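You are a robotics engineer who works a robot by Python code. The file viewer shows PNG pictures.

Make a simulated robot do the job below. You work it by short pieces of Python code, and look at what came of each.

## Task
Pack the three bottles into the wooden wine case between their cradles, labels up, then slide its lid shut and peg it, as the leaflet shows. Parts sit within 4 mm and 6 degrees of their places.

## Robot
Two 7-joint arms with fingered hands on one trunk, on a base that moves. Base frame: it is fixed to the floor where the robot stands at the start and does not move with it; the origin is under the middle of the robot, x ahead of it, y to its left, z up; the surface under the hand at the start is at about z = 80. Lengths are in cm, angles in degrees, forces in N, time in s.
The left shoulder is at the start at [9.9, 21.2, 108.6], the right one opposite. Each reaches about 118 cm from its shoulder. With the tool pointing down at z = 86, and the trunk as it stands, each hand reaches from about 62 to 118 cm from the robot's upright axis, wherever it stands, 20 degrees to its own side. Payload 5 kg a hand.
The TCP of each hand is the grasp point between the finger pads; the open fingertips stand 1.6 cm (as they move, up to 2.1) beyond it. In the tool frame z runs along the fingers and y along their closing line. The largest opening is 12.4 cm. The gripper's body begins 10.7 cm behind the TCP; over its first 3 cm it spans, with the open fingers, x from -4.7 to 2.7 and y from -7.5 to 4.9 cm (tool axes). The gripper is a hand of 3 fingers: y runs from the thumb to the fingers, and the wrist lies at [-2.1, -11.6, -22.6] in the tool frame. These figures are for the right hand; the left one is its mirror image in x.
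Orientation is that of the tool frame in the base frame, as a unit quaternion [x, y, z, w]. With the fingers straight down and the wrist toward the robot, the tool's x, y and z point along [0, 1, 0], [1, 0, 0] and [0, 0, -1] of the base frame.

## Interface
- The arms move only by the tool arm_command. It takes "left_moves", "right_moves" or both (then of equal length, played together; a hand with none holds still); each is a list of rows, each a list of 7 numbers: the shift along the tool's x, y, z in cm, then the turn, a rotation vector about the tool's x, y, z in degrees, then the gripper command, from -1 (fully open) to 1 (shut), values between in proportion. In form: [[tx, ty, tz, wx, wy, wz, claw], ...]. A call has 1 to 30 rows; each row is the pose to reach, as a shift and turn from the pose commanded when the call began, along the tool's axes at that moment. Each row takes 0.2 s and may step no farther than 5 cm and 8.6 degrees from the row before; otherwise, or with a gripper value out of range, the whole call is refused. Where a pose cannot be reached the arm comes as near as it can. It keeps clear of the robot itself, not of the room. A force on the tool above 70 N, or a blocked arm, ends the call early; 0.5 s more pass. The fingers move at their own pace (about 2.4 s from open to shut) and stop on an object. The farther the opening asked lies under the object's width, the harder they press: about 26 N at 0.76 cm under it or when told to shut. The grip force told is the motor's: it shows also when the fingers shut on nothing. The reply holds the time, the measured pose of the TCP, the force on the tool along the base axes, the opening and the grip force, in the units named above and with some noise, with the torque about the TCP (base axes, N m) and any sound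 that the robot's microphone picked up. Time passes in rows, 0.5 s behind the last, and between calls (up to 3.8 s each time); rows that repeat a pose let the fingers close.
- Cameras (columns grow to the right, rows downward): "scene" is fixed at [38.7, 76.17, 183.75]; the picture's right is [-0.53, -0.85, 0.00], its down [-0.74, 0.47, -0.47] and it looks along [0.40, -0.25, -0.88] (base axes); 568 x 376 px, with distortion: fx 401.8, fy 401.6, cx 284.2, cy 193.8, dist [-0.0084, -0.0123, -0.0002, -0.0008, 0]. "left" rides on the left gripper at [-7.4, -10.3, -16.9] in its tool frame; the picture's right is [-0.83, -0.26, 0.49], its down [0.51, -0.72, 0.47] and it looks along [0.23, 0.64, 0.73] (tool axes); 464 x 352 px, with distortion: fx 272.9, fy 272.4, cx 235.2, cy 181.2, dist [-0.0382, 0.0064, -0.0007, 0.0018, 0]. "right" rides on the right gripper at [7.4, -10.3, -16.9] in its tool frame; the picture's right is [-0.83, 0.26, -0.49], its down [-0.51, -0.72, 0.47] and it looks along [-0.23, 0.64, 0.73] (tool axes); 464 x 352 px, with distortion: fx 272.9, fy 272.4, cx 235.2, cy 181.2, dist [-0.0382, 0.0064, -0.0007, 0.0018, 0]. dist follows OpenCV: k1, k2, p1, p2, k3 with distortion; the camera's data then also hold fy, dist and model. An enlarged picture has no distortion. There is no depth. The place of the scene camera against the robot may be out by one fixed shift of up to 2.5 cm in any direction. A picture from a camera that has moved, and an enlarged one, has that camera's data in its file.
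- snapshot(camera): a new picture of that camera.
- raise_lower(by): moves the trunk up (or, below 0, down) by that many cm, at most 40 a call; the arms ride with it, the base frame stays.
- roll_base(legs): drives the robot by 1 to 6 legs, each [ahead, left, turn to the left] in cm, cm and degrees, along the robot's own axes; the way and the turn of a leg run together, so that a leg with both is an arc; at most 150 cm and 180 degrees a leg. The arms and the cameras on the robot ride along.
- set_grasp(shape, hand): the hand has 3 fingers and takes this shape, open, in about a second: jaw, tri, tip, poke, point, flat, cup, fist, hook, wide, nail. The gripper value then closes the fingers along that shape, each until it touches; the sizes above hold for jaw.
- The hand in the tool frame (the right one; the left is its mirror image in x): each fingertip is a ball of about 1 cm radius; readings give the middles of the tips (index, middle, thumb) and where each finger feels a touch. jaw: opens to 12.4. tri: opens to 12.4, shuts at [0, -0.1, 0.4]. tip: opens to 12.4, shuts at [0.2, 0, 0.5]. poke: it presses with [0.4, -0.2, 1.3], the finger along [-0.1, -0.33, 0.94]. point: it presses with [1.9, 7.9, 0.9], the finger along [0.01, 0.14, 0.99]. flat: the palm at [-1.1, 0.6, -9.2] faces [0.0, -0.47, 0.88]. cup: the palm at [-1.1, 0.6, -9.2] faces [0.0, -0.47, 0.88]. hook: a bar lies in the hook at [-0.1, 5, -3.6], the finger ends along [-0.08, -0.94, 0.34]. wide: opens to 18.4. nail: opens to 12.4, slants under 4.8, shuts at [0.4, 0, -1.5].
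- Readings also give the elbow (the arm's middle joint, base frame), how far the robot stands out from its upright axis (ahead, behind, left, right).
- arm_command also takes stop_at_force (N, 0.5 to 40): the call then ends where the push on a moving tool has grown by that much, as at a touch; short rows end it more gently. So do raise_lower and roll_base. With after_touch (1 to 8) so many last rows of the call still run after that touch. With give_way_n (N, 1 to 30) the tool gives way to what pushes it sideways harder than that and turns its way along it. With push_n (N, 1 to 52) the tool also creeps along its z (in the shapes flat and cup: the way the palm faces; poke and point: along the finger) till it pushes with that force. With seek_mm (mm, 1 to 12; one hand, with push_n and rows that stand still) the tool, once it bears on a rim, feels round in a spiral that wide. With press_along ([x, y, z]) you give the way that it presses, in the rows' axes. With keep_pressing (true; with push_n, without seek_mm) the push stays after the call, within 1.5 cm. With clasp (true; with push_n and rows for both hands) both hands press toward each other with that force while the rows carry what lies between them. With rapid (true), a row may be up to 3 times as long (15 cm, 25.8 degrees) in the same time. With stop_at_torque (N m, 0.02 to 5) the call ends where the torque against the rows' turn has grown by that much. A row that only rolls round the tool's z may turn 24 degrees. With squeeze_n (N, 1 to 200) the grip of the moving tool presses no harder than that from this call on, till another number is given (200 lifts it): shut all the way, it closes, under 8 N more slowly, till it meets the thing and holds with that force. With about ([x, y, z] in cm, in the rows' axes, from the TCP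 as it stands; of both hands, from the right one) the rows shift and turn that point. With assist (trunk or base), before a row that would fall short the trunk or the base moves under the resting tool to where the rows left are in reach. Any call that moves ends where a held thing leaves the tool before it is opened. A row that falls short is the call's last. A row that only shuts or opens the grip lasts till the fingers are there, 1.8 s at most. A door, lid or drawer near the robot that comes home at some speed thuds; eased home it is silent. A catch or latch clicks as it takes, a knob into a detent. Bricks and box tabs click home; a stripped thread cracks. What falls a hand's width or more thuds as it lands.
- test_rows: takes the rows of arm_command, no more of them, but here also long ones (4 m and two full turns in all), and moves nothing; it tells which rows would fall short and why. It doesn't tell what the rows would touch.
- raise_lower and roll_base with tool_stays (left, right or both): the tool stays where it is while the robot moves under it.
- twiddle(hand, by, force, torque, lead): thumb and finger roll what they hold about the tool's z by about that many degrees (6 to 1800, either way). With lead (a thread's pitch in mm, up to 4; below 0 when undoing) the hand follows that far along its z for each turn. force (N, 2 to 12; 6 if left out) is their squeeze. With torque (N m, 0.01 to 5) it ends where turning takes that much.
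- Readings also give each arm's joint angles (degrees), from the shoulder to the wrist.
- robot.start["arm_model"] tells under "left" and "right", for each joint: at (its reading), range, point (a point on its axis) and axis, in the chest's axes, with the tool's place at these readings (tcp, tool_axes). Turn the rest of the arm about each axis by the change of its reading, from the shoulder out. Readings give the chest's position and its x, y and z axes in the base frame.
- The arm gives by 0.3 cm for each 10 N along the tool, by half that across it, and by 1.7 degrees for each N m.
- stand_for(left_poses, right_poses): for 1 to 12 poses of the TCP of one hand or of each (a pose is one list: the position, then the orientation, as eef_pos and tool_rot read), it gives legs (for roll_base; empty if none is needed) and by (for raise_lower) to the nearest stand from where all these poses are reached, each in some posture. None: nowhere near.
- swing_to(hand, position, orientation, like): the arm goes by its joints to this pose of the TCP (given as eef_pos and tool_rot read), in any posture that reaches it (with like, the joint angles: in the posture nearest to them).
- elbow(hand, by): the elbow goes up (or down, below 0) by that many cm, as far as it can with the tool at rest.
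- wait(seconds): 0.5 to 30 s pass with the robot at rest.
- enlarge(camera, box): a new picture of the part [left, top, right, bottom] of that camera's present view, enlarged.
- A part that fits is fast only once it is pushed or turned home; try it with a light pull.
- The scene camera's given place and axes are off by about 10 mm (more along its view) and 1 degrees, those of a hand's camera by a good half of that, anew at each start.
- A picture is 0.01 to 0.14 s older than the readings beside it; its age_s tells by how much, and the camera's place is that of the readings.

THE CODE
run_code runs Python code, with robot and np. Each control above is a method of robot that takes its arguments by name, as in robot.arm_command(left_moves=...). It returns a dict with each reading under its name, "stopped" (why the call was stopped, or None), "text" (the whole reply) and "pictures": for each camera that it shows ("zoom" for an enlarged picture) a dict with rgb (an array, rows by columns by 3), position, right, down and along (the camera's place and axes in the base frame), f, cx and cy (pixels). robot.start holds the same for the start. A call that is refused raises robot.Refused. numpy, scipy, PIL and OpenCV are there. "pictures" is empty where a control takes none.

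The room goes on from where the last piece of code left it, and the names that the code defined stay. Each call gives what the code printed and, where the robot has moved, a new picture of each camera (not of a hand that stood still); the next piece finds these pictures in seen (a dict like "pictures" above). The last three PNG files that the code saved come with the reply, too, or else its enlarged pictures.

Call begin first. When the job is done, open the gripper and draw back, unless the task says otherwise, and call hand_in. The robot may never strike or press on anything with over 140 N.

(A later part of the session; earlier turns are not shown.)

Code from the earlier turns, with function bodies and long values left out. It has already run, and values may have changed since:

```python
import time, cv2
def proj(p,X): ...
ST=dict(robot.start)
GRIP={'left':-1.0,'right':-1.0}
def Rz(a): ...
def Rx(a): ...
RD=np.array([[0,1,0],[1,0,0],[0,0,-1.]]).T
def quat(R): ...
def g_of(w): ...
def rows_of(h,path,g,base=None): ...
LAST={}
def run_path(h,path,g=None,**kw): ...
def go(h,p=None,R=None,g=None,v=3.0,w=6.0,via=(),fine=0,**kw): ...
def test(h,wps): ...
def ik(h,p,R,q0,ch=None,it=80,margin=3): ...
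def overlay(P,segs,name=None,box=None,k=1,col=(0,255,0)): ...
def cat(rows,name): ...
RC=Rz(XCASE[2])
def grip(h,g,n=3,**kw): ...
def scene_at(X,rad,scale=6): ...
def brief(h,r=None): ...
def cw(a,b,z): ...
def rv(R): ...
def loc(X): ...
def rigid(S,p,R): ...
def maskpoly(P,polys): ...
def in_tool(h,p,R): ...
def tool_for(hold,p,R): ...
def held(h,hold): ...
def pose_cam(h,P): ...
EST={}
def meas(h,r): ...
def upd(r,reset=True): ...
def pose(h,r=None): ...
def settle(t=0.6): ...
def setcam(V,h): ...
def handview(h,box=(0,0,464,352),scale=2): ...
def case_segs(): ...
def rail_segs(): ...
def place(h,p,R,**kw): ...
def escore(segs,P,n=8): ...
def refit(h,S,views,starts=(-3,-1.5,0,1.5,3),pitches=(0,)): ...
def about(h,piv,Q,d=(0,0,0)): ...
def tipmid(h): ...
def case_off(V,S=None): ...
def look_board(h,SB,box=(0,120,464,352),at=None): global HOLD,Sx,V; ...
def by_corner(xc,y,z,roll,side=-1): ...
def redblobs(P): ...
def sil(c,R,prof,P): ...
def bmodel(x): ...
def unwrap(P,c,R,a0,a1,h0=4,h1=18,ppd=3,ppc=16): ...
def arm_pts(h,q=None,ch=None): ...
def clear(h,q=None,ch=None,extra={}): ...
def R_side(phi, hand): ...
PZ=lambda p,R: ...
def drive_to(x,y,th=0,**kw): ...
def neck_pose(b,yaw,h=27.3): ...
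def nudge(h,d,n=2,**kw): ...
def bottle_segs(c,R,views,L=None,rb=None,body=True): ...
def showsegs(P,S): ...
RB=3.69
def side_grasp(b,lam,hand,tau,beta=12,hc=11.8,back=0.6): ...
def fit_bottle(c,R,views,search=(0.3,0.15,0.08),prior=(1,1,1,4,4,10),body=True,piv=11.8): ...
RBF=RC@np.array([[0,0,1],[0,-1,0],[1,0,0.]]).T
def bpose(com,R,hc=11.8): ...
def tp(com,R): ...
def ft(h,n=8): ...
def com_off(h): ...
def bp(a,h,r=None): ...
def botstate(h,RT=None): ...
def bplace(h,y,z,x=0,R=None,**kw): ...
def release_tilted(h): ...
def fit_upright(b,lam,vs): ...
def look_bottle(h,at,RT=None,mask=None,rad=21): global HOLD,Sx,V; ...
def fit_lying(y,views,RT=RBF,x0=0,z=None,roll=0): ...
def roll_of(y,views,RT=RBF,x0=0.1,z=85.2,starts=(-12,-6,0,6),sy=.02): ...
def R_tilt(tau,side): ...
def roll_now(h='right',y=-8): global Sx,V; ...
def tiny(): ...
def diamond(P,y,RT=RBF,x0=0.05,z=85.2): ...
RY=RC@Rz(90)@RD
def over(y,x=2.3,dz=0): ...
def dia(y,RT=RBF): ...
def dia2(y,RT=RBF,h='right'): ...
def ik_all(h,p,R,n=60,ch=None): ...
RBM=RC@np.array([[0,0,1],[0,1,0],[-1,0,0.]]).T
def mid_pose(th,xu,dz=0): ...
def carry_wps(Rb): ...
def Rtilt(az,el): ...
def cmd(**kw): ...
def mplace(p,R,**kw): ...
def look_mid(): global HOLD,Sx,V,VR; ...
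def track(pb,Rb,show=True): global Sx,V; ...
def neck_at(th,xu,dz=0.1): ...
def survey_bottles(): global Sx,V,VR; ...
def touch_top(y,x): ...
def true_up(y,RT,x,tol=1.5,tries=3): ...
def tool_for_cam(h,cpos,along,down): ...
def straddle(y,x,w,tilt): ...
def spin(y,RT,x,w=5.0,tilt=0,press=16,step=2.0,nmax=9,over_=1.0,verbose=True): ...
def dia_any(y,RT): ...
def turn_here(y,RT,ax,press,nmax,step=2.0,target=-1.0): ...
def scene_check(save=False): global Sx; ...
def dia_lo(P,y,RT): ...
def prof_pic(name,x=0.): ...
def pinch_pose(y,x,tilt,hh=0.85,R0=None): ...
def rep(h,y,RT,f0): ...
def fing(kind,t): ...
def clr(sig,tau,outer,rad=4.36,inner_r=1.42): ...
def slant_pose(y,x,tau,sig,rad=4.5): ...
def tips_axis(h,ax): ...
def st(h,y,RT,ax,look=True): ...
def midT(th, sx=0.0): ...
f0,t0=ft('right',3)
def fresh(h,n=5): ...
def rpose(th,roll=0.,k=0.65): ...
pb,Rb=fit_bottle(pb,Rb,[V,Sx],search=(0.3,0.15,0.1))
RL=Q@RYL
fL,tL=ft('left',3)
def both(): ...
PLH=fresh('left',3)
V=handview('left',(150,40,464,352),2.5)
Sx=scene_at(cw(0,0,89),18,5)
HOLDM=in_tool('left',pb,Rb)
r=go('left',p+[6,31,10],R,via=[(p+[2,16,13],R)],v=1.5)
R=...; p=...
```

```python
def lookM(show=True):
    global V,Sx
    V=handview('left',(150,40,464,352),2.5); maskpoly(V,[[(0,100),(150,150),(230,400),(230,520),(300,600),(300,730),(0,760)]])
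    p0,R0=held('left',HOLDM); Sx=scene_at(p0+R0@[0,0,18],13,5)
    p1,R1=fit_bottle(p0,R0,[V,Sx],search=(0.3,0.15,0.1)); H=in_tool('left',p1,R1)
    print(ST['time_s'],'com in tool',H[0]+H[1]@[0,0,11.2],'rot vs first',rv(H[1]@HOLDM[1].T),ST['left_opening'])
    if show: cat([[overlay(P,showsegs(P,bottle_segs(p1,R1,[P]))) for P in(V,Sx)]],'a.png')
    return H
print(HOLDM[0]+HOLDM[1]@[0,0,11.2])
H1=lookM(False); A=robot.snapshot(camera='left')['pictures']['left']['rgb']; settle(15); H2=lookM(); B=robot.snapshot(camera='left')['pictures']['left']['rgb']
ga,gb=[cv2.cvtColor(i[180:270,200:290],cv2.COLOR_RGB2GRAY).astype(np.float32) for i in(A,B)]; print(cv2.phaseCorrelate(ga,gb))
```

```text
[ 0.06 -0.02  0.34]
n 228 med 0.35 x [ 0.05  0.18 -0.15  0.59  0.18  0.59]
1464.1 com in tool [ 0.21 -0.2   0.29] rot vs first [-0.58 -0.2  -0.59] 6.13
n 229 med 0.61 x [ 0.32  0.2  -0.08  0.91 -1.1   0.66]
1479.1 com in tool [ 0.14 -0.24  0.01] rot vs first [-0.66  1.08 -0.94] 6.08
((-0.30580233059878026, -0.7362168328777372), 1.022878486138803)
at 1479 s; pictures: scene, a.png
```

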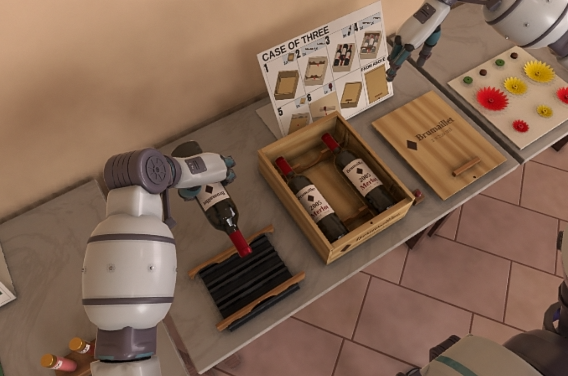

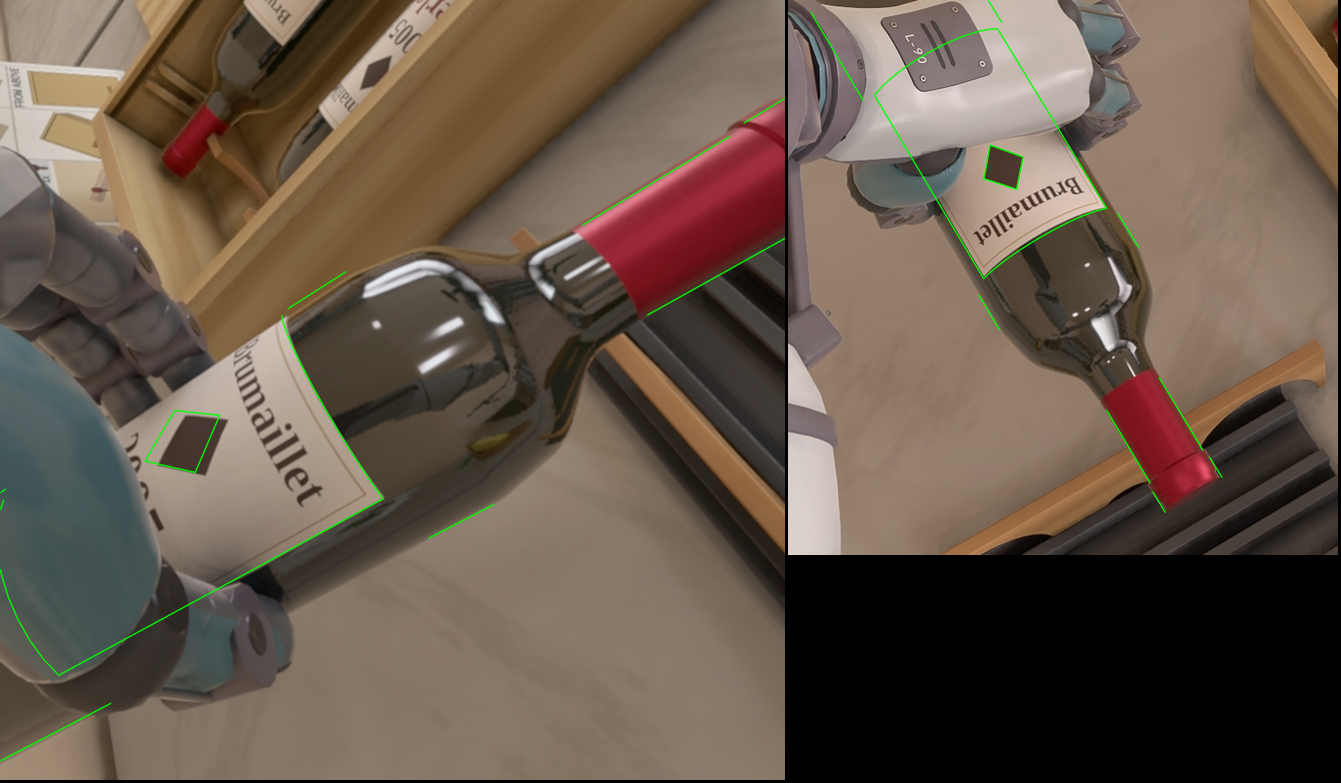

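```python
HOLDM=H1
comT=np.array([102.5,67,80.25+3.69]); RM0=RBM
def mtool(com,R): return tool_for(HOLDM,np.array(com)-R@[0,0,11.2],R)
print(test('left',[mtool(comT+[0,0,14],RM0),mtool(comT,RM0)]))
r=go('left',*mtool(comT+[0,0,5],RM0),via=[mtool(comT+[-1,0,15],RM0)],v=1.5,w=3); assert not r['stopped']; print(brief('left'),clear('left'))
r=go('left',*mtool(comT+[0,0,0.6],RM0),v=1.0,stop_at_force=4); assert not r['stopped']
for i in range(10):
    r=nudge('left',[0,0,-0.13]); Fz=r['left_mean force'][2]-fL[2]; print(round(Fz,1),r['left_ft_torque'],r['left_opening'])
    if Fz>-1.8: break
print(brief('left'),clear('left')); tiny()
```

```text
every row is in reach
left fingertips at the last pose, as now bent (base frame): [[101.5, 62.6, 83.5], [103.9, 62.5, 83.6], [102.3, 71.1, 83.9]]
left p=[102.54  66.78  89.23] z=[ 0.02  0.03 -1.  ] y=[ 0.   -1.   -0.03] F=[-0.5, 0.2, -12.2] T=[-0.01, 0.0, -0.01] open=6.1 gf=25.8 q=[103.0, 40.7, -62.0, 57.3, 104.0, -87.0, -76.9] touch=[[-0.95, 3.62, 0.6], [1.47, 3.53, 0.58], [-0.12, -3.51, 0.45]] stop=None {}
-10.7 [-0.02, -0.07, 0.02] 6.1
-8.3 [0.07, -0.09, -0.01] 6.1
-5.5 [-0.01, -0.07, -0.02] 6.1
-2.0 [-0.08, -0.06, 0.01] 6.11
1.8 [-0.01, -0.04, -0.01] 6.11
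left p=[102.12  66.78  84.57] z=[ 0.02  0.04 -1.  ] y=[ 0.   -1.   -0.04] F=[-0.29, -0.39, 2.02] T=[-0.01, -0.04, -0.01] open=6.11 gf=26.1 q=[99.9, 40.2, -62.2, 56.4, 103.2, -84.6, -79.1] touch=[[-0.91, 3.53, 0.63], [1.46, 3.52, 0.6], [-0.01, -3.54, 0.52]] stop=None {}
at 1490 s; pictures: scene, left, a.png
```

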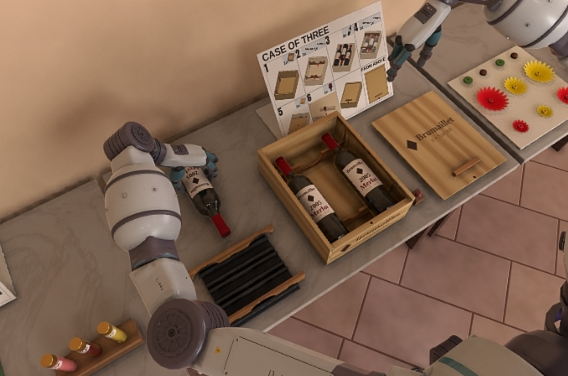

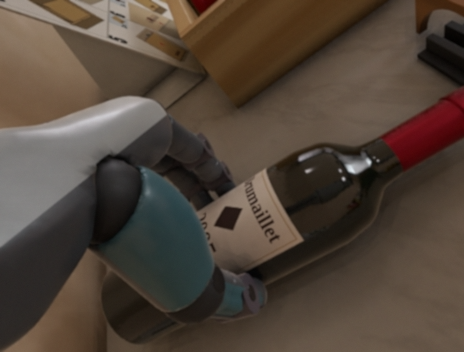

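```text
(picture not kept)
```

```python
r=nudge('left',[0,0,0.06]); print(brief('left'))
def full_pose(y,x,tau,hh=0.5):
    R=R_tilt(tau,np.sign(y)); ax=cw(x-0.08,y-0.07,85.2); return ax-R[:,2]*(hh+0.45)+R[:,1]*0.1,R,ax
p,R,ax=full_pose(-8,-6.5,43.5); up=-R[:,2]
r=go('right',p+up*7,R,g=g_of(7.7),via=[(cw(-6.5,-6,106),RY),(p+up*7+[0,0,8],R)],v=2.5,w=6); print(brief('right'),clear('right')); assert not r['stopped']
f0,t0=ft('right',3); fresh('right',2); print(brief('left'))
r=go('right',p,R,v=0.5,stop_at_force=3); print(brief('right'),clear('right')); fresh('right',3); st('right',-8,RBF,ax,False)
V=handview('right',(0,0,464,352),2); Sx=scene_at(cw(-4,-4,90),14,6); cat([[V['rgb'],Sx['rgb']]],'a.png')
```

```text
left p=[102.08  66.76  84.65] z=[ 0.02  0.04 -1.  ] y=[ 0.   -1.   -0.04] F=[0.36, 0.68, 2.34] T=[0.0, -0.03, 0.01] open=6.11 gf=26.2 q=[99.9, 40.3, -62.2, 56.7, 103.2, -84.5, -78.8] touch=[[-0.85, 3.51, 0.6], [1.52, 3.47, 0.64], [-0.01, -3.59, 0.52]] stop=None
right p=[74.52 32.83 90.72] z=[ 0.01 -0.69 -0.73] y=[-0.    0.73 -0.69] F=[-0.5, 0.2, -0.6] T=[0.04, 0.0, -0.01] open=7.8 gf=0.0 q=[118.2, 23.9, -91.7, 107.9, 85.9, -94.6, -6.5] touch=None stop=None {}
left p=[101.99  66.73  84.72] z=[ 0.02  0.04 -1.  ] y=[ 0.   -1.   -0.04] F=[0.1, -0.14, 3.17] T=[0.0, -0.03, 0.03] open=6.09 gf=26.0 q=[100.4, 40.5, -63.0, 56.8, 103.8, -84.3, -78.8] touch=[[-0.86, 3.58, 0.58], [1.52, 3.53, 0.68], [0.04, -3.54, 0.46]] stop=None
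right p=[74.49 28.01 85.86] z=[ 0.01 -0.69 -0.73] y=[-0.01  0.73 -0.69] F=[-0.6, 0.2, 1.5] T=[-0.05, 0.0, 0.0] open=7.79 gf=0.1 q=[114.6, 29.3, -94.3, 110.0, 81.6, -91.5, -9.3] touch=[None, None, [0.44, -5.42, 1.62]] stop=None {'case': (8.5, 'wrist')}
tilt -43.5 roll None Ftool [-0.3  1.2 -0.8] Tax -0.02 op 7.74 gf 0.0 [(126.6, 4.93), (-39.2, 5.01)] [None, None, [0.61, -5.53, 1.62]]
at 1505 s; pictures: scene, right, a.png
```

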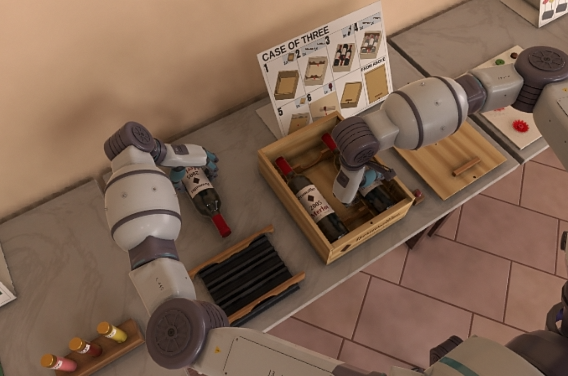

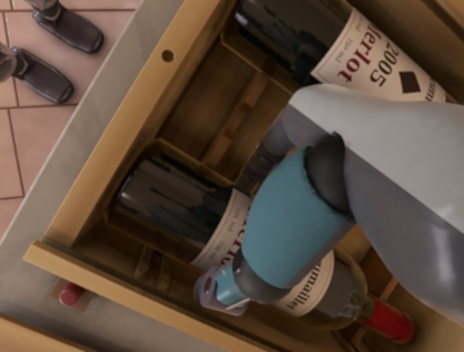

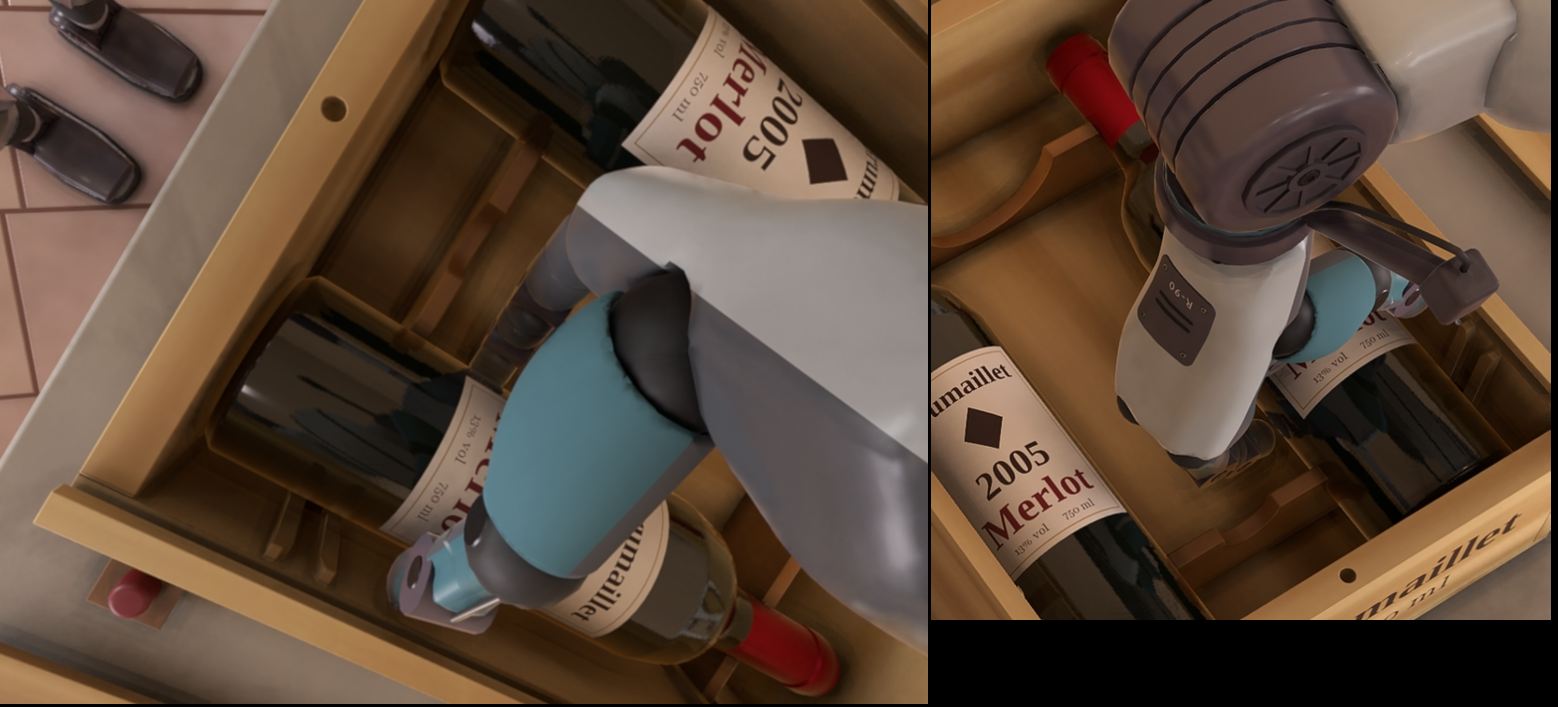

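```python
def strip(y,RT,P=None,hr=(7.2,9.2)):
    P=scene_at(cw(-6.5,y,89),5.5,6) if P is None else P
    c=cw(0.05,y,85.2)-RT@[0,0,14.97]; a=np.arange(-70,70.01,0.25); h=np.arange(*hr,0.02); A,H=np.meshgrid(np.radians(a),h)
    X=c+RB*(np.stack([np.cos(A),np.sin(A),0*A],-1)@RT.T)+H[...,None]*RT[:,2]
    uv=proj(P,X.reshape(-1,3)).reshape(*A.shape,2).astype(np.float32); return cv2.remap(P['rgb'],uv[...,0],uv[...,1],cv2.INTER_LINEAR)
REF=strip(-8,RBF)
def trk(y,win,rows=(15,80)):
    S=strip(y,RBF); i0,i1=[int((v+70)*4) for v in win]; T=REF[rows[0]:rows[1],i0:i1,1]
    m=cv2.matchTemplate(S[...,1],T,cv2.TM_CCOEFF_NORMED); _,mx,_,(u,v)=cv2.minMaxLoc(m); return (u-i0)/4,round((v-rows[0])*0.02,2),round(mx,2)
r=grip('right',g_of(7.1),3,squeeze_n=24); r=grip('right',g_of(5.0),7,squeeze_n=24); st('right',-8,RBF,ax,False)
S2_=strip(-8,RBF); cat([[REF],[S2_]],'a.png'); print(trk(-8,(-55,-5)))
```

```text
tilt -43.5 roll None Ftool [-0.9  0.3 -0.5] Tax -0.01 op 6.28 gf 24.0 [(126.5, 4.18), (-37.8, 4.18)] [[0.17, 3.51, 0.58], None, [-0.02, -3.51, 0.46]]
(0.25, 0.0, 0.98)
at 1509 s; pictures: scene, right, a.png
```

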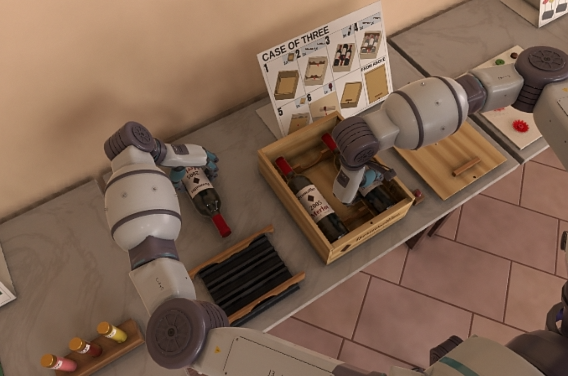

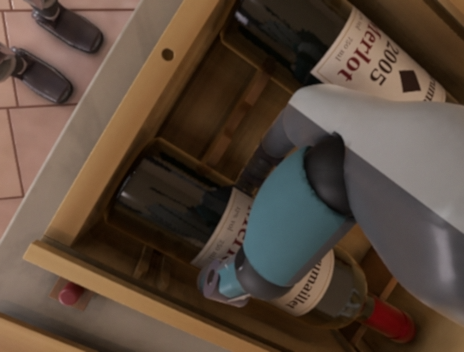

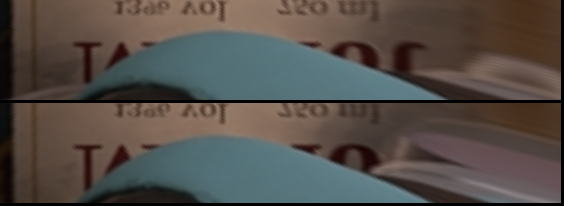

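```python
def trk(y,win=(-46,30)):
    S=strip(y,RBF,hr=(6.3,8.0)); i0,i1=[int((v+70)*4) for v in win]; T=REF[30:68,i0:i1,1]
    m=cv2.matchTemplate(S[...,1],T,cv2.TM_CCOEFF_NORMED); _,mx,_,(u,v)=cv2.minMaxLoc(m); return A0+(u-i0)/4,round((v-30)*0.02,2),round(mx,2)
REF=strip(-8,RBF,hr=(6.3,8.0)); A0=-7.8
def stw(y):
    r=LAST['r']; F=np.array(r['right_mean force'])-f0; t=trk(y); print('F',F.round(1),'T',r['right_ft_torque'],'trk',t,tips_axis('right',ax),r.get('right_touch'),r['right_grip_force']); return F,t[0]
def turn_outer(y,target=0.):
    F,a=stw(y)
    for i in range(5):
        r=nudge('right',[0,np.clip(F[1]*0.015,-.04,.04),0.12]); F,a=stw(y); assert not r['stopped']
        if F[2]<-6.5: break
    for i in range(9):
        d=np.clip(target-a,-2,2)
        if abs(d)<0.4: break
        p,R=about('right',ax+[0,0,0.05],RC@Rx(d)@RC.T); p=p+[0,np.clip(F[1]*0.015,-.04,.04),np.clip((F[2]+7.5)*0.015,-.05,.05)]
        r=run_path('right',[(p,R)]*3); F,a=stw(y); assert not r['stopped']
    return F,a
F,a=turn_outer(-8); cat([[REF],[strip(-8,RBF,hr=(6.3,8.0))]],'a.png')
```

```text
F [0.9 0.6 0.1] T [-0.01, -0.08, 0.0] trk (-7.8, 0.0, 1.0) [(126.5, 4.18), (-37.8, 4.18)] [[0.17, 3.51, 0.58], None, [-0.02, -3.51, 0.46]] 24.0
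F [1.2 0.6 0.3] T [-0.03, -0.06, 0.0] trk (-7.8, 0.0, 1.0) [(125.6, 4.13), (-37.1, 4.25)] [[0.09, 3.55, 0.64], None, [-0.02, -3.61, 0.51]] 24.1
F [-1.4  0.8 -6.6] T [0.04, -0.03, -0.05] trk (-7.8, 0.02, 0.99) [(126.1, 4.23), (-38.1, 4.29)] [[0.14, 3.6, 0.63], None, [0.12, -3.51, 0.49]] 23.7
F [-1.6  0.5 -6.3] T [0.03, -0.02, -0.03] trk (-4.8, 0.04, 0.97) [(124.7, 4.23), (-40.5, 4.28)] [[0.12, 3.63, 0.58], None, [0.09, -3.52, 0.47]] 24.1
F [ 0.1 -0.2 -6.3] T [-0.03, -0.03, 0.04] trk (-2.8, 0.08, 0.96) [(122.9, 4.22), (-42.8, 4.28)] [[0.05, 3.55, 0.61], None, [0.04, -3.52, 0.47]] 24.0
F [ 0.3 -0.9 -5.5] T [-0.02, -0.07, -0.02] trk (-2.05, 0.08, 0.97) [(120.4, 4.22), (-44.0, 4.3)] [[0.11, 3.58, 0.62], None, [0.12, -3.51, 0.46]] 23.7
F [-0.1  0.4 -7.4] T [-0.02, -0.01, -0.02] trk (1.7000000000000002, 0.1, 0.94) [(117.8, 4.2), (-46.2, 4.32)] [[0.07, 3.68, 0.57], None, [0.11, -3.38, 0.47]] 24.0
F [ 0.6  0.9 -6.2] T [0.1, 0.0, 0.03] trk (-0.5499999999999998, 0.08, 0.96) [(119.4, 4.2), (-44.4, 4.37)] [[0.09, 3.62, 0.61], None, [0.07, -3.4, 0.53]] 23.7
F [ 0.4  1.  -4.5] T [0.05, -0.04, -0.03] trk (0.20000000000000018, 0.08, 0.95) [(119.0, 4.21), (-45.3, 4.32)] [[0.17, 3.63, 0.68], None, [0.0, -3.33, 0.52]] 23.6
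at 1515 s; pictures: scene, right, a.png
```

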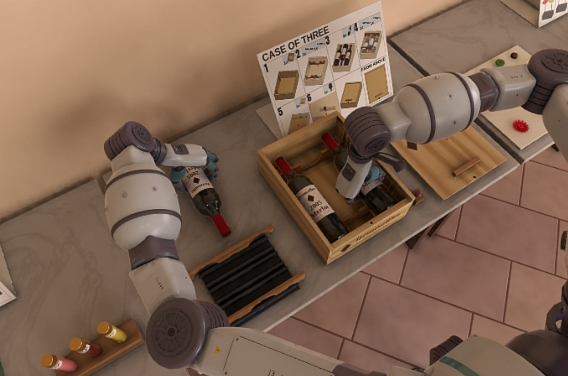

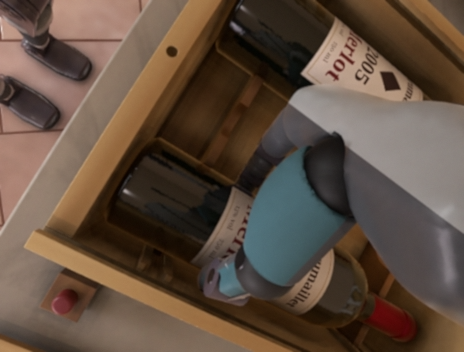

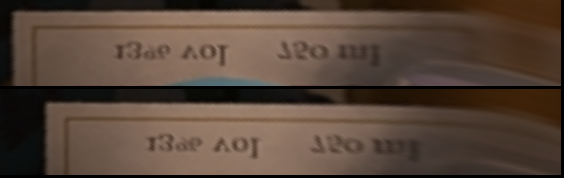

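```python
def let_go(y):
    F,a=stw(y)
    for i in range(5):
        if abs(F[2])<1.2: break
        r=nudge('right',[0,np.clip(F[1]*0.01,-.03,.03),np.clip(F[2]*0.018,-.1,.1)]); F,a=stw(y)
    for w in(6.3,6.5,6.7): grip('right',g_of(w),3); stw(y)
    p,R=pose('right'); up=-R[:,2]
    path=[(p+up*d,R) for d in(0.05,0.1,0.2,0.3,0.45,0.6,0.8,1.0,1.0)]; gs=[g_of(w) for w in(7.0,7.0,7.0,7.0,7.0,7.3,7.3,7.3,7.3)]
    r=cmd(right_moves=rows_of('right',path,gs)); GRIP['right']=gs[-1]; stw(y)
    r=go('right',p+up*7+[0,0,1],R,v=1,stop_at_force=4); assert not r['stopped']
    r=go('right',cw(-12,0,105),R,v=2); assert not r['stopped']
let_go(-8)
r=go('right',cw(-12,-6,106),Rz(45)@RD,v=2); assert not r['stopped']
print(dia(8),dia(-8),brief('left')); tiny()
```

```text
F [ 0.4  1.  -4.5] T [0.05, -0.04, -0.03] trk (0.20000000000000018, 0.08, 0.95) [(119.0, 4.21), (-45.3, 4.32)] [[0.17, 3.63, 0.68], None, [0.0, -3.33, 0.52]] 23.6
F [ 0.6  0.3 -2.1] T [-0.02, -0.02, 0.01] trk (-0.2999999999999998, 0.08, 0.95) [(120.1, 4.24), (-46.0, 4.27)] [[0.08, 3.65, 0.54], None, [0.04, -3.47, 0.53]] 24.0
F [ 0.6  0.2 -3.5] T [0.04, -0.02, -0.03] trk (0.20000000000000018, 0.08, 0.95) [(120.4, 4.23), (-46.2, 4.28)] [[0.02, 3.6, 0.58], None, [0.05, -3.54, 0.51]] 24.3
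F [ 0.3 -0.3  2. ] T [-0.05, 0.0, -0.08] trk (-0.7999999999999998, 0.06, 0.96) [(120.0, 4.24), (-46.0, 4.25)] [[0.03, 3.53, 0.66], None, [0.05, -3.53, 0.52]] 24.5
F [ 1.4  0.3 -3.1] T [0.01, 0.01, -0.01] trk (-0.2999999999999998, 0.04, 0.96) [(119.5, 4.25), (-45.6, 4.35)] [[0.06, 3.61, 0.63], None, [0.12, -3.47, 0.51]] 23.7
F [ 0.9  0.9 -1.3] T [0.04, -0.03, 0.01] trk (-0.04999999999999982, 0.02, 0.95) [(121.0, 4.24), (-46.1, 4.32)] [[0.14, 3.62, 0.62], None, [0.11, -3.5, 0.56]] 24.6
F [ 0.5  0.2 -0.5] T [-0.02, 0.0, 0.02] trk (-0.7999999999999998, 0.02, 0.96) [(120.2, 4.31), (-44.4, 4.31)] [[0.02, 3.65, 0.62], None, [-0.03, -3.39, 0.48]] 10.0
F [-0.1  0.7  0.6] T [-0.02, -0.02, -0.02] trk (-0.5499999999999998, 0.02, 0.96) [(120.0, 4.31), (-44.2, 4.32)] [[0.0, 3.54, 0.57], None, [0.02, -3.36, 0.56]] 6.1
F [-0.1  1.1  0.5] T [-0.03, -0.03, -0.01] trk (-0.7999999999999998, 0.02, 0.96) [(120.0, 4.56), (-45.1, 4.45)] [[0.01, 3.58, 0.6], None, [0.23, -4.04, 1.01]] 0.1
Traceback (most recent call last):
  File "code150", line 13, in <module>
    let_go(-8)
    ~~~~~~^^^^
  File "code150", line 10, in let_go
    r=cmd(right_moves=rows_of('right',path,gs)); GRIP['right']=gs[-1]; stw(y)
                                                                       ~~~^^^
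  File "code149", line 7, in stw
    r=LAST['r']; F=np.array(r['right_mean force'])-f0; t=trk(y); print('F',F.round(1),'T',r['right_ft_torque'],'trk',t,tips_axis('right',ax),r.get('right_touch'),r['right_grip_force']); return F,t[0]
                            ~^^^^^^^^^^^^^^^^^^^^
KeyError: 'right_mean force'
at 1528 s; pictures: scene, right, 2958_zoom.png, 2961_zoom.png, 2964_zoom.png
```

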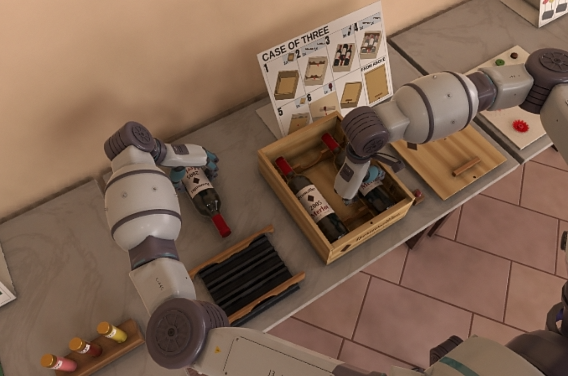

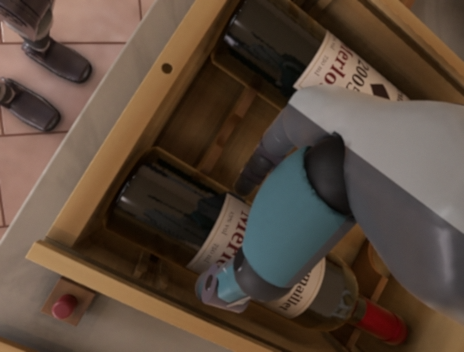

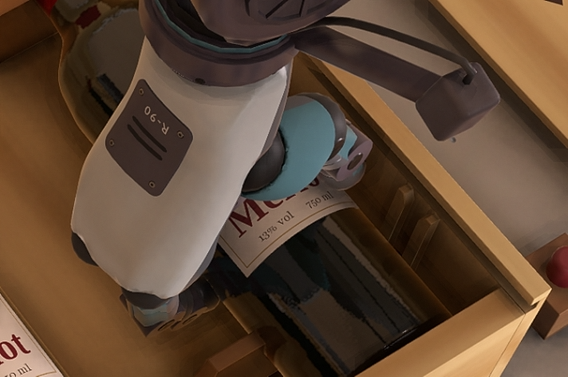

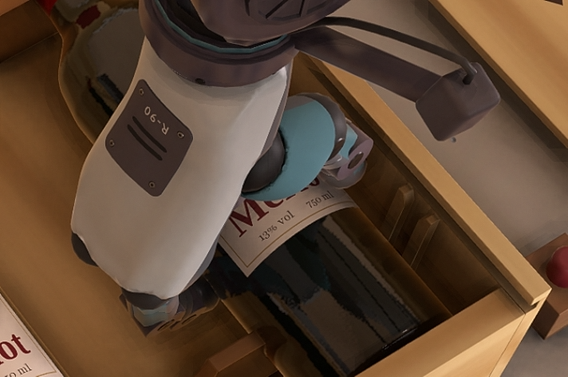

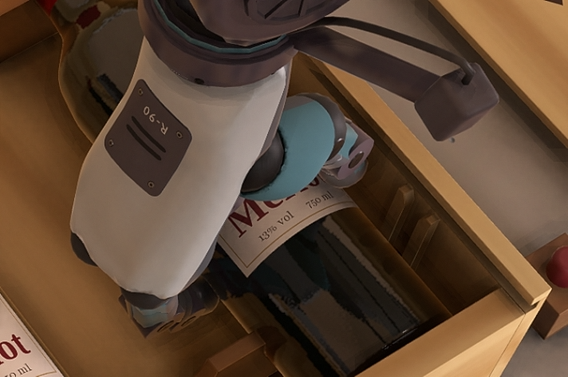

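```python
def stw(y):
    r=LAST['r']; F=np.array(r.get('right_mean force',r['right_force']))-f0; t=trk(y); print('F',F.round(1),'T',r['right_ft_torque'],'trk',np.round(t,2),tips_axis('right',ax),r.get('right_touch'),r['right_grip_force']); return F,t[0]
stw(-8); p,R=pose('right'); up=-R[:,2]
r=go('right',p+up*6+[0,0,1],R,v=1,stop_at_force=4); assert not r['stopped']
r=go('right',cw(-12,-4,106),Rz(45)@RD,via=[(cw(-8,-2,103),R)],v=2); assert not r['stopped']
r=go('right',cw(-14,-4,106),RD,v=2); assert not r['stopped']
print(dia(8),dia(-8),brief('left'),brief('right')); tiny()
```

```text
F [ 0.4  0.2 -0.3] T [0.0, -0.02, 0.02] trk [-3.8   0.02  0.97] [(108.2, 4.95), (-33.7, 4.99)] None 0.0
(np.float64(-7.9), np.float64(0.01), 7762) (np.float64(-3.65), np.float64(-0.17), 7597) left p=[102.02  66.77  84.77] z=[ 0.01  0.04 -1.  ] y=[ 0.   -1.   -0.04] F=[0.4, 0.4, 7.9] T=[0.07, 0.04, 0.02] open=6.14 gf=25.9 q=[100.5, 40.5, -63.0, 56.7, 103.8, -84.4, -78.9] touch=[[-0.87, 3.48, 0.64], [1.62, 3.56, 0.56], [-0.02, -3.46, 0.52]] stop=None right p=[ 67.04  31.23 105.96] z=[-0.  0. -1.] y=[ 1.  0. -0.] F=[0.6, -0.6, 0.8] T=[0.0, -0.01, 0.02] open=7.38 gf=0.1 q=[126.4, 38.4, -79.2, 141.2, 67.3, -102.5, 97.8] touch=None stop=None
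at 1538 s; pictures: scene, right, a.png
```

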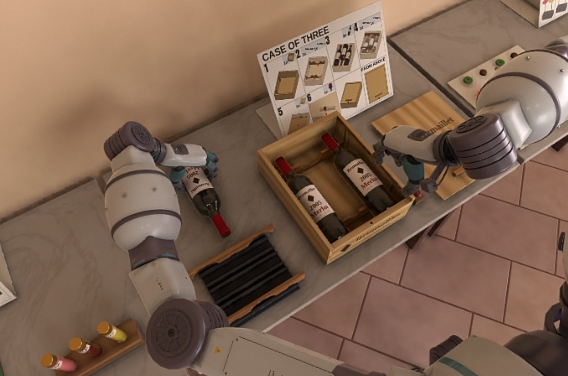

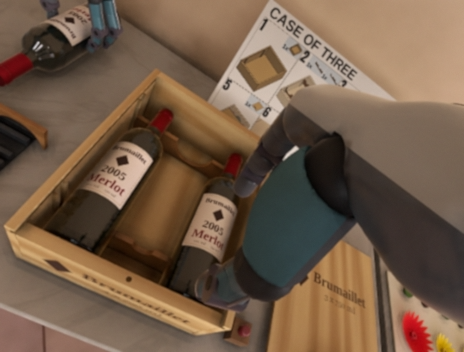

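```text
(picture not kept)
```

```python
def ease_left():
    for i in range(3):
        r=settle(0.5); F=np.array(r['left_mean force'])-fL
        if abs(F[2])<2.5: break
        EST.pop('left',None); nudge('left',[0,0,np.clip(F[2]*0.025,-.15,.25)])
    print('left F',F.round(1))
ease_left(); fresh('right',2)
p,R,ax=full_pose(8,-6.3,40.5,0.6); up=-R[:,2]
wps=[(cw(-10,0,106),Rz(-45)@RD),(cw(-7,2,105),RC@Rz(-90)@RD@Rx(0)),(p+up*7+[0,0,8],R),(p+up*7,R),(p,R),full_pose(8,-6.3,49,0.6)[:2]]
print(test('right',wps))
wps2=[(cw(-10,0,106),Rz(-45)@R_tilt(0,1)@Rz(0))]
q=np.array(ST['right_joint angles'])
for (pp,RR_) in wps:
    q,ok=ik('right',pp,RR_,q); print(ok,q.round(0),clear('right',q))
```

```text
left F [-0.3  0.   1.1]
every row is in reach
right fingertips at the last pose, as now bent (base frame): [[74.6, 39.9, 82.0], [73.3, 38.5, 89.8], [74.5, 45.9, 89.1]]
True [ 141.   22.  -95.  125.   86. -112.  144.] {}
True [ 163.    4. -124.  106.  122.  -93.  168.] {}
True [ 155.   27. -122.  119.  112.  -61.  167.] {}
True [ 153.   23. -130.  119.  108.  -51.  169.] {}
True [ 156.    8. -141.  115.  115.  -36.  168.] {'case': (8.9, 'wrist')}
True [ 154.   13. -141.  117.  113.  -29.  167.] {'case': (7.7, 'wrist')}
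at 1541 s; pictures: scene
```

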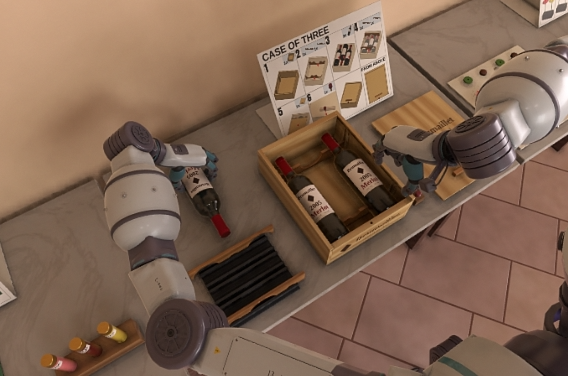

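```python
r=go('right',cw(-10,-4,116),RD,v=3); assert not r['stopped']
pH=cw(-6.3,-1,115); q,ok=ik('right',pH,R,[128,25,-105,115,-90,70,-10]); print(ok,q.round(0),clear('right',q))
r=upd(robot.swing_to(hand='right',position=list(map(float,pH)),orientation=list(map(float,quat(R))),like=list(map(float,q)))); print(r['stopped']); print(brief('right'),clear('right')); print(brief('left'))
print(test('right',[(p+up*7+[0,0,6],R),(p+up*7,R),(p,R),full_pose(8,-6.3,49,0.6)[:2]]))
```

```text
True [146.  37. -94. 115. -66.  89. -14.] {}
None
right p=[ 74.64  34.32 114.99] z=[-0.01  0.65 -0.76] y=[ 0.01 -0.76 -0.65] F=[-0.5, 0.7, 0.5] T=[0.0, 0.0, 0.02] open=7.4 gf=0.1 q=[144.4, 37.6, -91.6, 114.5, -66.6, 90.3, -13.1] touch=None stop=None {}
left p=[102.06  66.84  85.07] z=[ 0.02  0.04 -1.  ] y=[ 0.   -1.   -0.04] F=[0.1, -1.1, 7.6] T=[0.07, 0.02, 0.04] open=6.0 gf=26.0 q=[100.2, 40.4, -62.7, 56.6, 103.6, -84.4, -78.9] touch=[[-0.63, 3.49, 0.79], [1.44, 3.41, 0.76], [-0.01, -3.24, 0.5]] stop=None
every row is in reach
right fingertips at the last pose, as now bent (base frame): [[74.6, 39.6, 82.0], [73.4, 38.2, 89.9], [74.6, 45.7, 89.2]]
at 1550 s; pictures: scene, right
```

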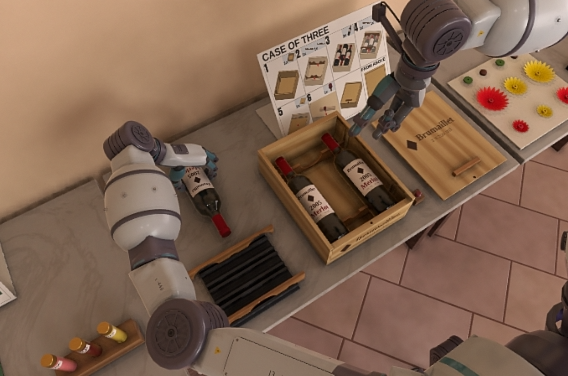

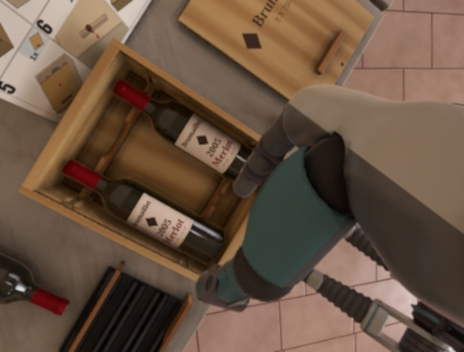

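```python
for w in(6.2,6.6,7.2,8.2): r=grip('left',g_of(w),3)
r=nudge('left',[0,0,-0.6],n=3,stop_at_force=3); print(brief('left'))
fresh('right',2)
r=go('right',p+up*7,R,g=g_of(7.4),via=[(p+up*7+[0,0,7],R)],v=2.5,w=6); print(brief('right'),clear('right')); assert not r['stopped']
f0,t0=ft('right',3); fresh('right',2)
r=go('right',p,R,v=0.5,stop_at_force=3); print(brief('right'),clear('right')); fresh('right',3); print(tips_axis('right',ax),dia(8))
REF=strip(8,RBF,hr=(6.3,8.0)); A0=-7.9
Sx=scene_at(cw(-4,4,90),14,6); cat([[Sx['rgb'],REF]],'a.png')
```

```text
STOPPED: stopped in row 2 (left hand): the force on the tool changed by as much as was asked; the commanded pose now lies on the row's line, as far along as the tool got
left p=[102.11  66.71  84.78] z=[ 0.01  0.04 -1.  ] y=[ 0.   -1.   -0.04] F=[0.9, -2.4, -1.2] T=[0.01, 0.01, 0.01] open=8.52 gf=0.1 q=[99.9, 40.1, -62.2, 56.2, 103.1, -84.7, -79.1] touch=[[-0.76, 4.32, 0.65], [1.62, 4.41, 0.65], None] stop=stopped in row 2 (left hand): the force on the tool changed by as much as was asked; the commanded pose now lies on the row's line, as far along as the tool got
right p=[74.63 37.9  91.24] z=[-0.01  0.65 -0.76] y=[ 0.01 -0.76 -0.65] F=[0.5, 0.3, -0.5] T=[-0.01, 0.01, 0.03] open=7.4 gf=0.1 q=[129.9, 33.3, -103.8, 118.9, -87.2, 75.0, -6.3] touch=None stop=None {}
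right p=[74.54 42.51 85.96] z=[-0.    0.65 -0.76] y=[ 0.01 -0.76 -0.65] F=[-0.3, -1.2, -0.9] T=[0.0, 0.01, -0.06] open=7.39 gf=0.1 q=[126.6, 26.7, -105.9, 115.5, -91.4, 72.5, -2.2] touch=[None, None, [0.6, -5.28, 1.67]] stop=None {'case': (8.9, 'wrist')}
[(-124.4, 4.79), (40.4, 4.82)] (np.float64(-7.87), np.float64(0.0), 7660)
at 1571 s; pictures: scene, right, left, a.png
```

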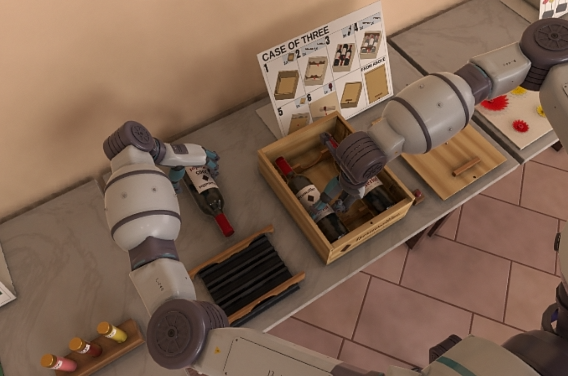

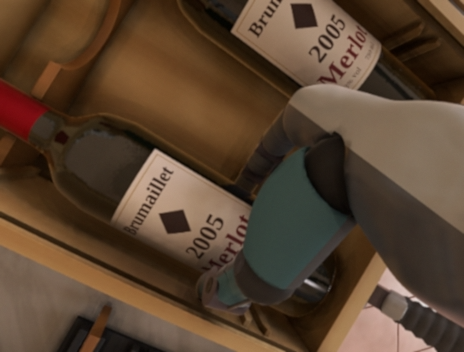

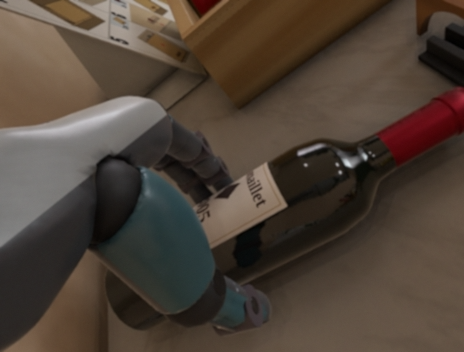

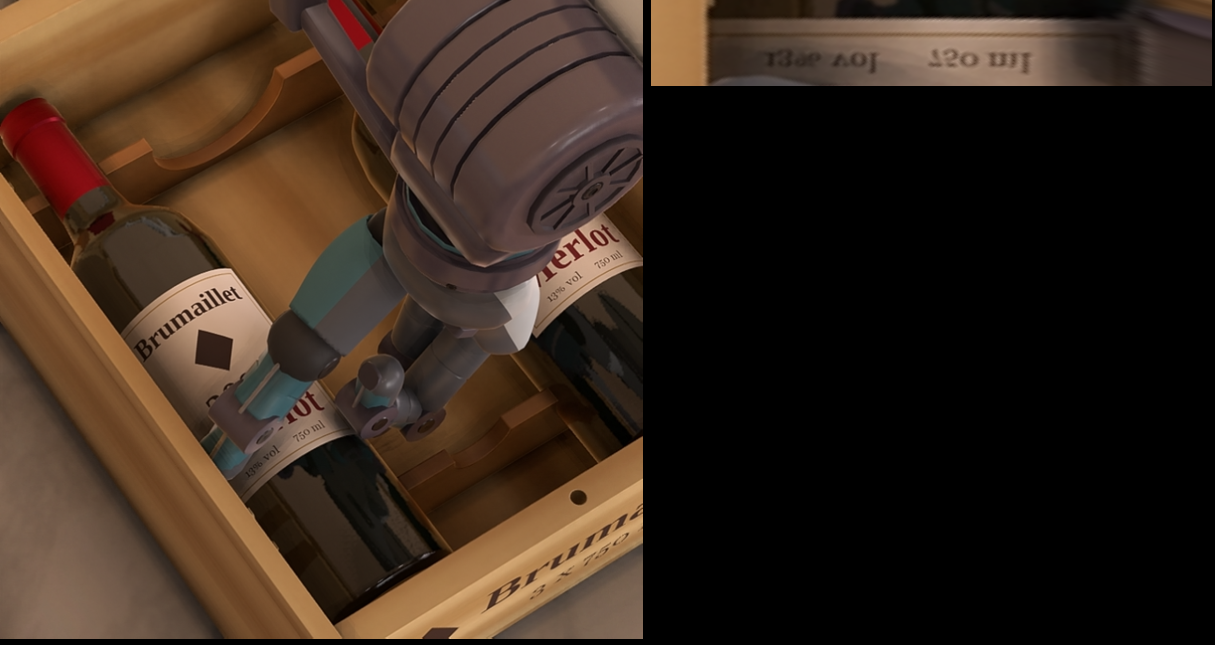

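```python
def stw(y):
    r=LAST['r']; F=np.array(r.get('right_mean force',r['right_force']))-f0
    t=trk(y) if y<0 else dia(y)
    print('F',F.round(1),'T',r['right_ft_torque'],'roll',np.round(t,2),tips_axis('right',ax),r['right_grip_force'],[None if v is None else v[1:] for v in (r.get('right_touch') or [])]); return F,float(t[0])
def turn_outer(y,target=-1.4,Fy=-1.5):
    F,a=stw(y)
    for i in range(5):
        r=nudge('right',[0,np.clip((F[1]-Fy)*0.012,-.04,.04),0.11]); F,a=stw(y); assert not r['stopped']
        if F[2]<-6.0: break
    for i in range(10):
        d=np.clip((target-a)*0.85,-2,2)
        if abs(target-a)<0.4 and abs(F[1]-Fy)<1.0: break
        p,R=about('right',ax+[0,0,0.05],RC@Rx(d)@RC.T); p=p+[0,np.clip((F[1]-Fy)*0.012,-.04,.04),np.clip((F[2]+6.5)*0.012,-.05,.05)]
        r=run_path('right',[(p,R)]*3); F,a=stw(y); assert not r['stopped']
    return F,a
r=grip('right',g_of(7.0),3,squeeze_n=22); r=grip('right',g_of(5.0),7,squeeze_n=22)
F,a=turn_outer(8); tiny()
```

```text
F [ 0.1 -0.3  0.2] T [-0.04, -0.01, 0.02] roll [  -7.82    0.   7656.  ] [(-123.3, 4.36), (40.5, 4.17)] 22.6 [[3.66, 0.51], None, [-3.45, 0.41]]
F [ 1.3 -1.1 -1.8] T [-0.05, -0.02, -0.01] roll [  -7.96   -0.01 7645.  ] [(-123.1, 4.42), (40.4, 4.26)] 21.8 [[3.7, 0.5], None, [-3.37, 0.35]]
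F [ 1.1  0.4 -5.5] T [0.0, -0.04, -0.01] roll [  -7.6    -0.02 7660.  ] [(-122.6, 4.42), (39.9, 4.27)] 21.8 [[3.71, 0.46], None, [-3.38, 0.38]]
F [ 1.4 -0.9 -7.9] T [-0.08, 0.0, 0.04] roll [  -7.96   -0.04 7640.  ] [(-122.4, 4.36), (41.3, 4.31)] 21.3 [[3.79, 0.51], None, [-3.46, 0.39]]
F [ 0.3  0.4 -7.6] T [-0.03, -0.03, 0.05] roll [  -5.13   -0.04 7666.  ] [(-124.4, 4.43), (39.8, 4.25)] 22.1 [[3.77, 0.46], None, [-3.33, 0.35]]
F [ 0.  -0.2 -7.4] T [-0.11, -0.03, 0.05] roll [  -2.71   -0.04 7671.  ] [(-126.7, 4.46), (37.7, 4.21)] 21.9 [[3.84, 0.48], None, [-3.3, 0.41]]
F [-0.6 -0.4 -7.1] T [-0.05, -0.02, 0.02] roll [  -2.41   -0.02 7645.  ] [(-127.7, 4.48), (35.5, 4.09)] 22.0 [[3.77, 0.42], None, [-3.23, 0.41]]
F [ 0.1  0.1 -0.9] T [-0.06, -0.1, 0.08] roll [  -2.31   -0.04 7617.  ] [(-128.6, 4.39), (35.2, 4.18)] 21.5 [[3.66, 0.59], None, [-3.32, 0.38]]
F [-0.3  0.  -4.1] T [-0.06, -0.03, 0.02] roll [  -0.74    0.03 7626.  ] [(-129.3, 4.31), (34.1, 4.28)] 21.9 [[3.97, 0.44], None, [-3.24, 0.34]]
F [-0.4 -0.2 -9. ] T [-0.07, -0.01, 0.11] roll [  -1.06    0.05 7645.  ] [(-127.9, 4.29), (34.2, 4.31)] 22.2 [[3.92, 0.5], None, [-3.27, 0.32]]
F [ 0.   0.  -9.7] T [-0.08, -0.05, 0.07] roll [  -2.06    0.   7610.  ] [(-128.8, 4.29), (35.2, 4.3)] 21.9 [[3.92, 0.51], None, [-3.31, 0.41]]
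F [  0.  -0. -10.] T [-0.09, -0.06, 0.04] roll [  -1.42   -0.02 7605.  ] [(-129.9, 4.3), (35.0, 4.27)] 22.1 [[3.89, 0.51], None, [-3.24, 0.45]]
F [ 0.2 -2.  -8.1] T [-0.09, -0.1, 0.05] roll [  -1.59   -0.01 7607.  ] [(-130.4, 4.31), (35.8, 4.21)] 21.7 [[3.89, 0.53], None, [-3.3, 0.39]]
at 1585 s; pictures: scene, right, a.png
```

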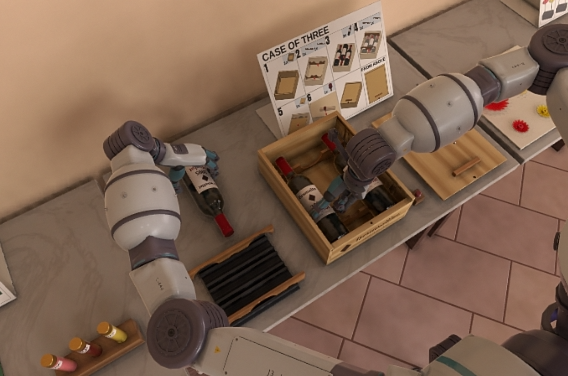

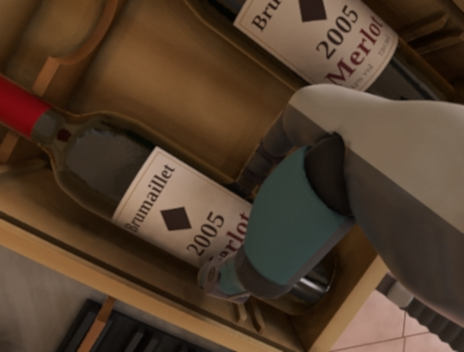

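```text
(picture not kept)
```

```python
def set_down(y,Fy=-1.5):
    F,a=stw(y)
    for i in range(6):
        if F[2]>-1.8: break
        r=nudge('right',[0,np.clip((F[1]-Fy)*0.01,-.03,.03),np.clip(F[2]*0.012,-.09,-.03)]); F,a=stw(y)
    return F,a
def open_up(y):
    for w in(6.3,6.55,6.8,7.1): grip('right',g_of(w),3); F,a=stw(y)
    return a
F,a=set_down(8)
if abs(a+1.4)<1.0: a=open_up(8)
tiny()
```

```text
F [ 0.2 -2.  -8.1] T [-0.09, -0.1, 0.05] roll [  -1.59   -0.01 7607.  ] [(-130.4, 4.31), (35.8, 4.21)] 21.7 [[3.89, 0.53], None, [-3.3, 0.39]]
F [ 1.5 -1.6 -8.4] T [-0.06, -0.08, 0.08] roll [  -1.5    -0.05 7608.  ] [(-130.9, 4.35), (36.1, 4.16)] 22.0 [[3.95, 0.49], None, [-3.25, 0.29]]
F [-0.1 -1.1 -4.9] T [-0.05, -0.09, 0.04] roll [  -1.59   -0.04 7602.  ] [(-131.0, 4.37), (35.6, 4.2)] 22.0 [[3.89, 0.47], None, [-3.36, 0.41]]
F [-0.8 -0.1 -0.7] T [0.01, -0.06, 0.06] roll [  -1.58   -0.01 7601.  ] [(-130.7, 4.3), (35.2, 4.23)] 21.6 [[3.8, 0.45], None, [-3.4, 0.38]]
F [-0.8 -0.9  1.1] T [-0.03, 0.01, -0.03] roll [  -1.73    0.01 7595.  ] [(-130.3, 4.37), (35.0, 4.24)] 11.9 [[3.85, 0.57], None, [-3.46, 0.44]]
F [-0.4 -0.9  0.6] T [-0.04, 0.01, -0.01] roll [  -1.71    0.02 7586.  ] [(-130.1, 4.37), (35.3, 4.38)] 7.4 [[3.86, 0.57], None, [-3.21, 0.38]]
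F [-0.4 -0.5  0.5] T [-0.02, 0.01, -0.01] roll [  -1.9     0.02 7587.  ] [(-130.5, 4.71), (34.6, 4.47)] 0.0 [[3.82, 0.65], None, [-3.42, 0.4]]
F [-0.1 -0.4  0.6] T [-0.02, 0.03, -0.01] roll [  -2.02    0.01 7585.  ] [(-130.7, 4.63), (35.4, 4.55)] 0.2 []
at 1593 s; pictures: scene, right, a.png
```

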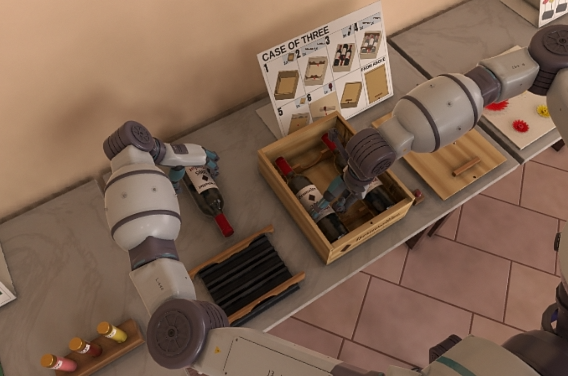

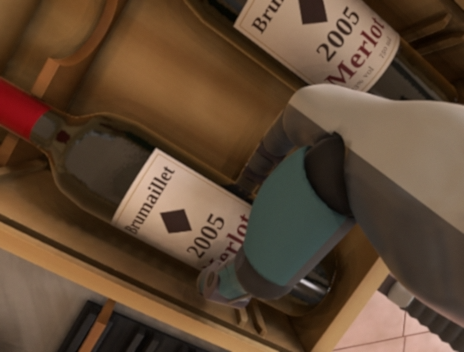

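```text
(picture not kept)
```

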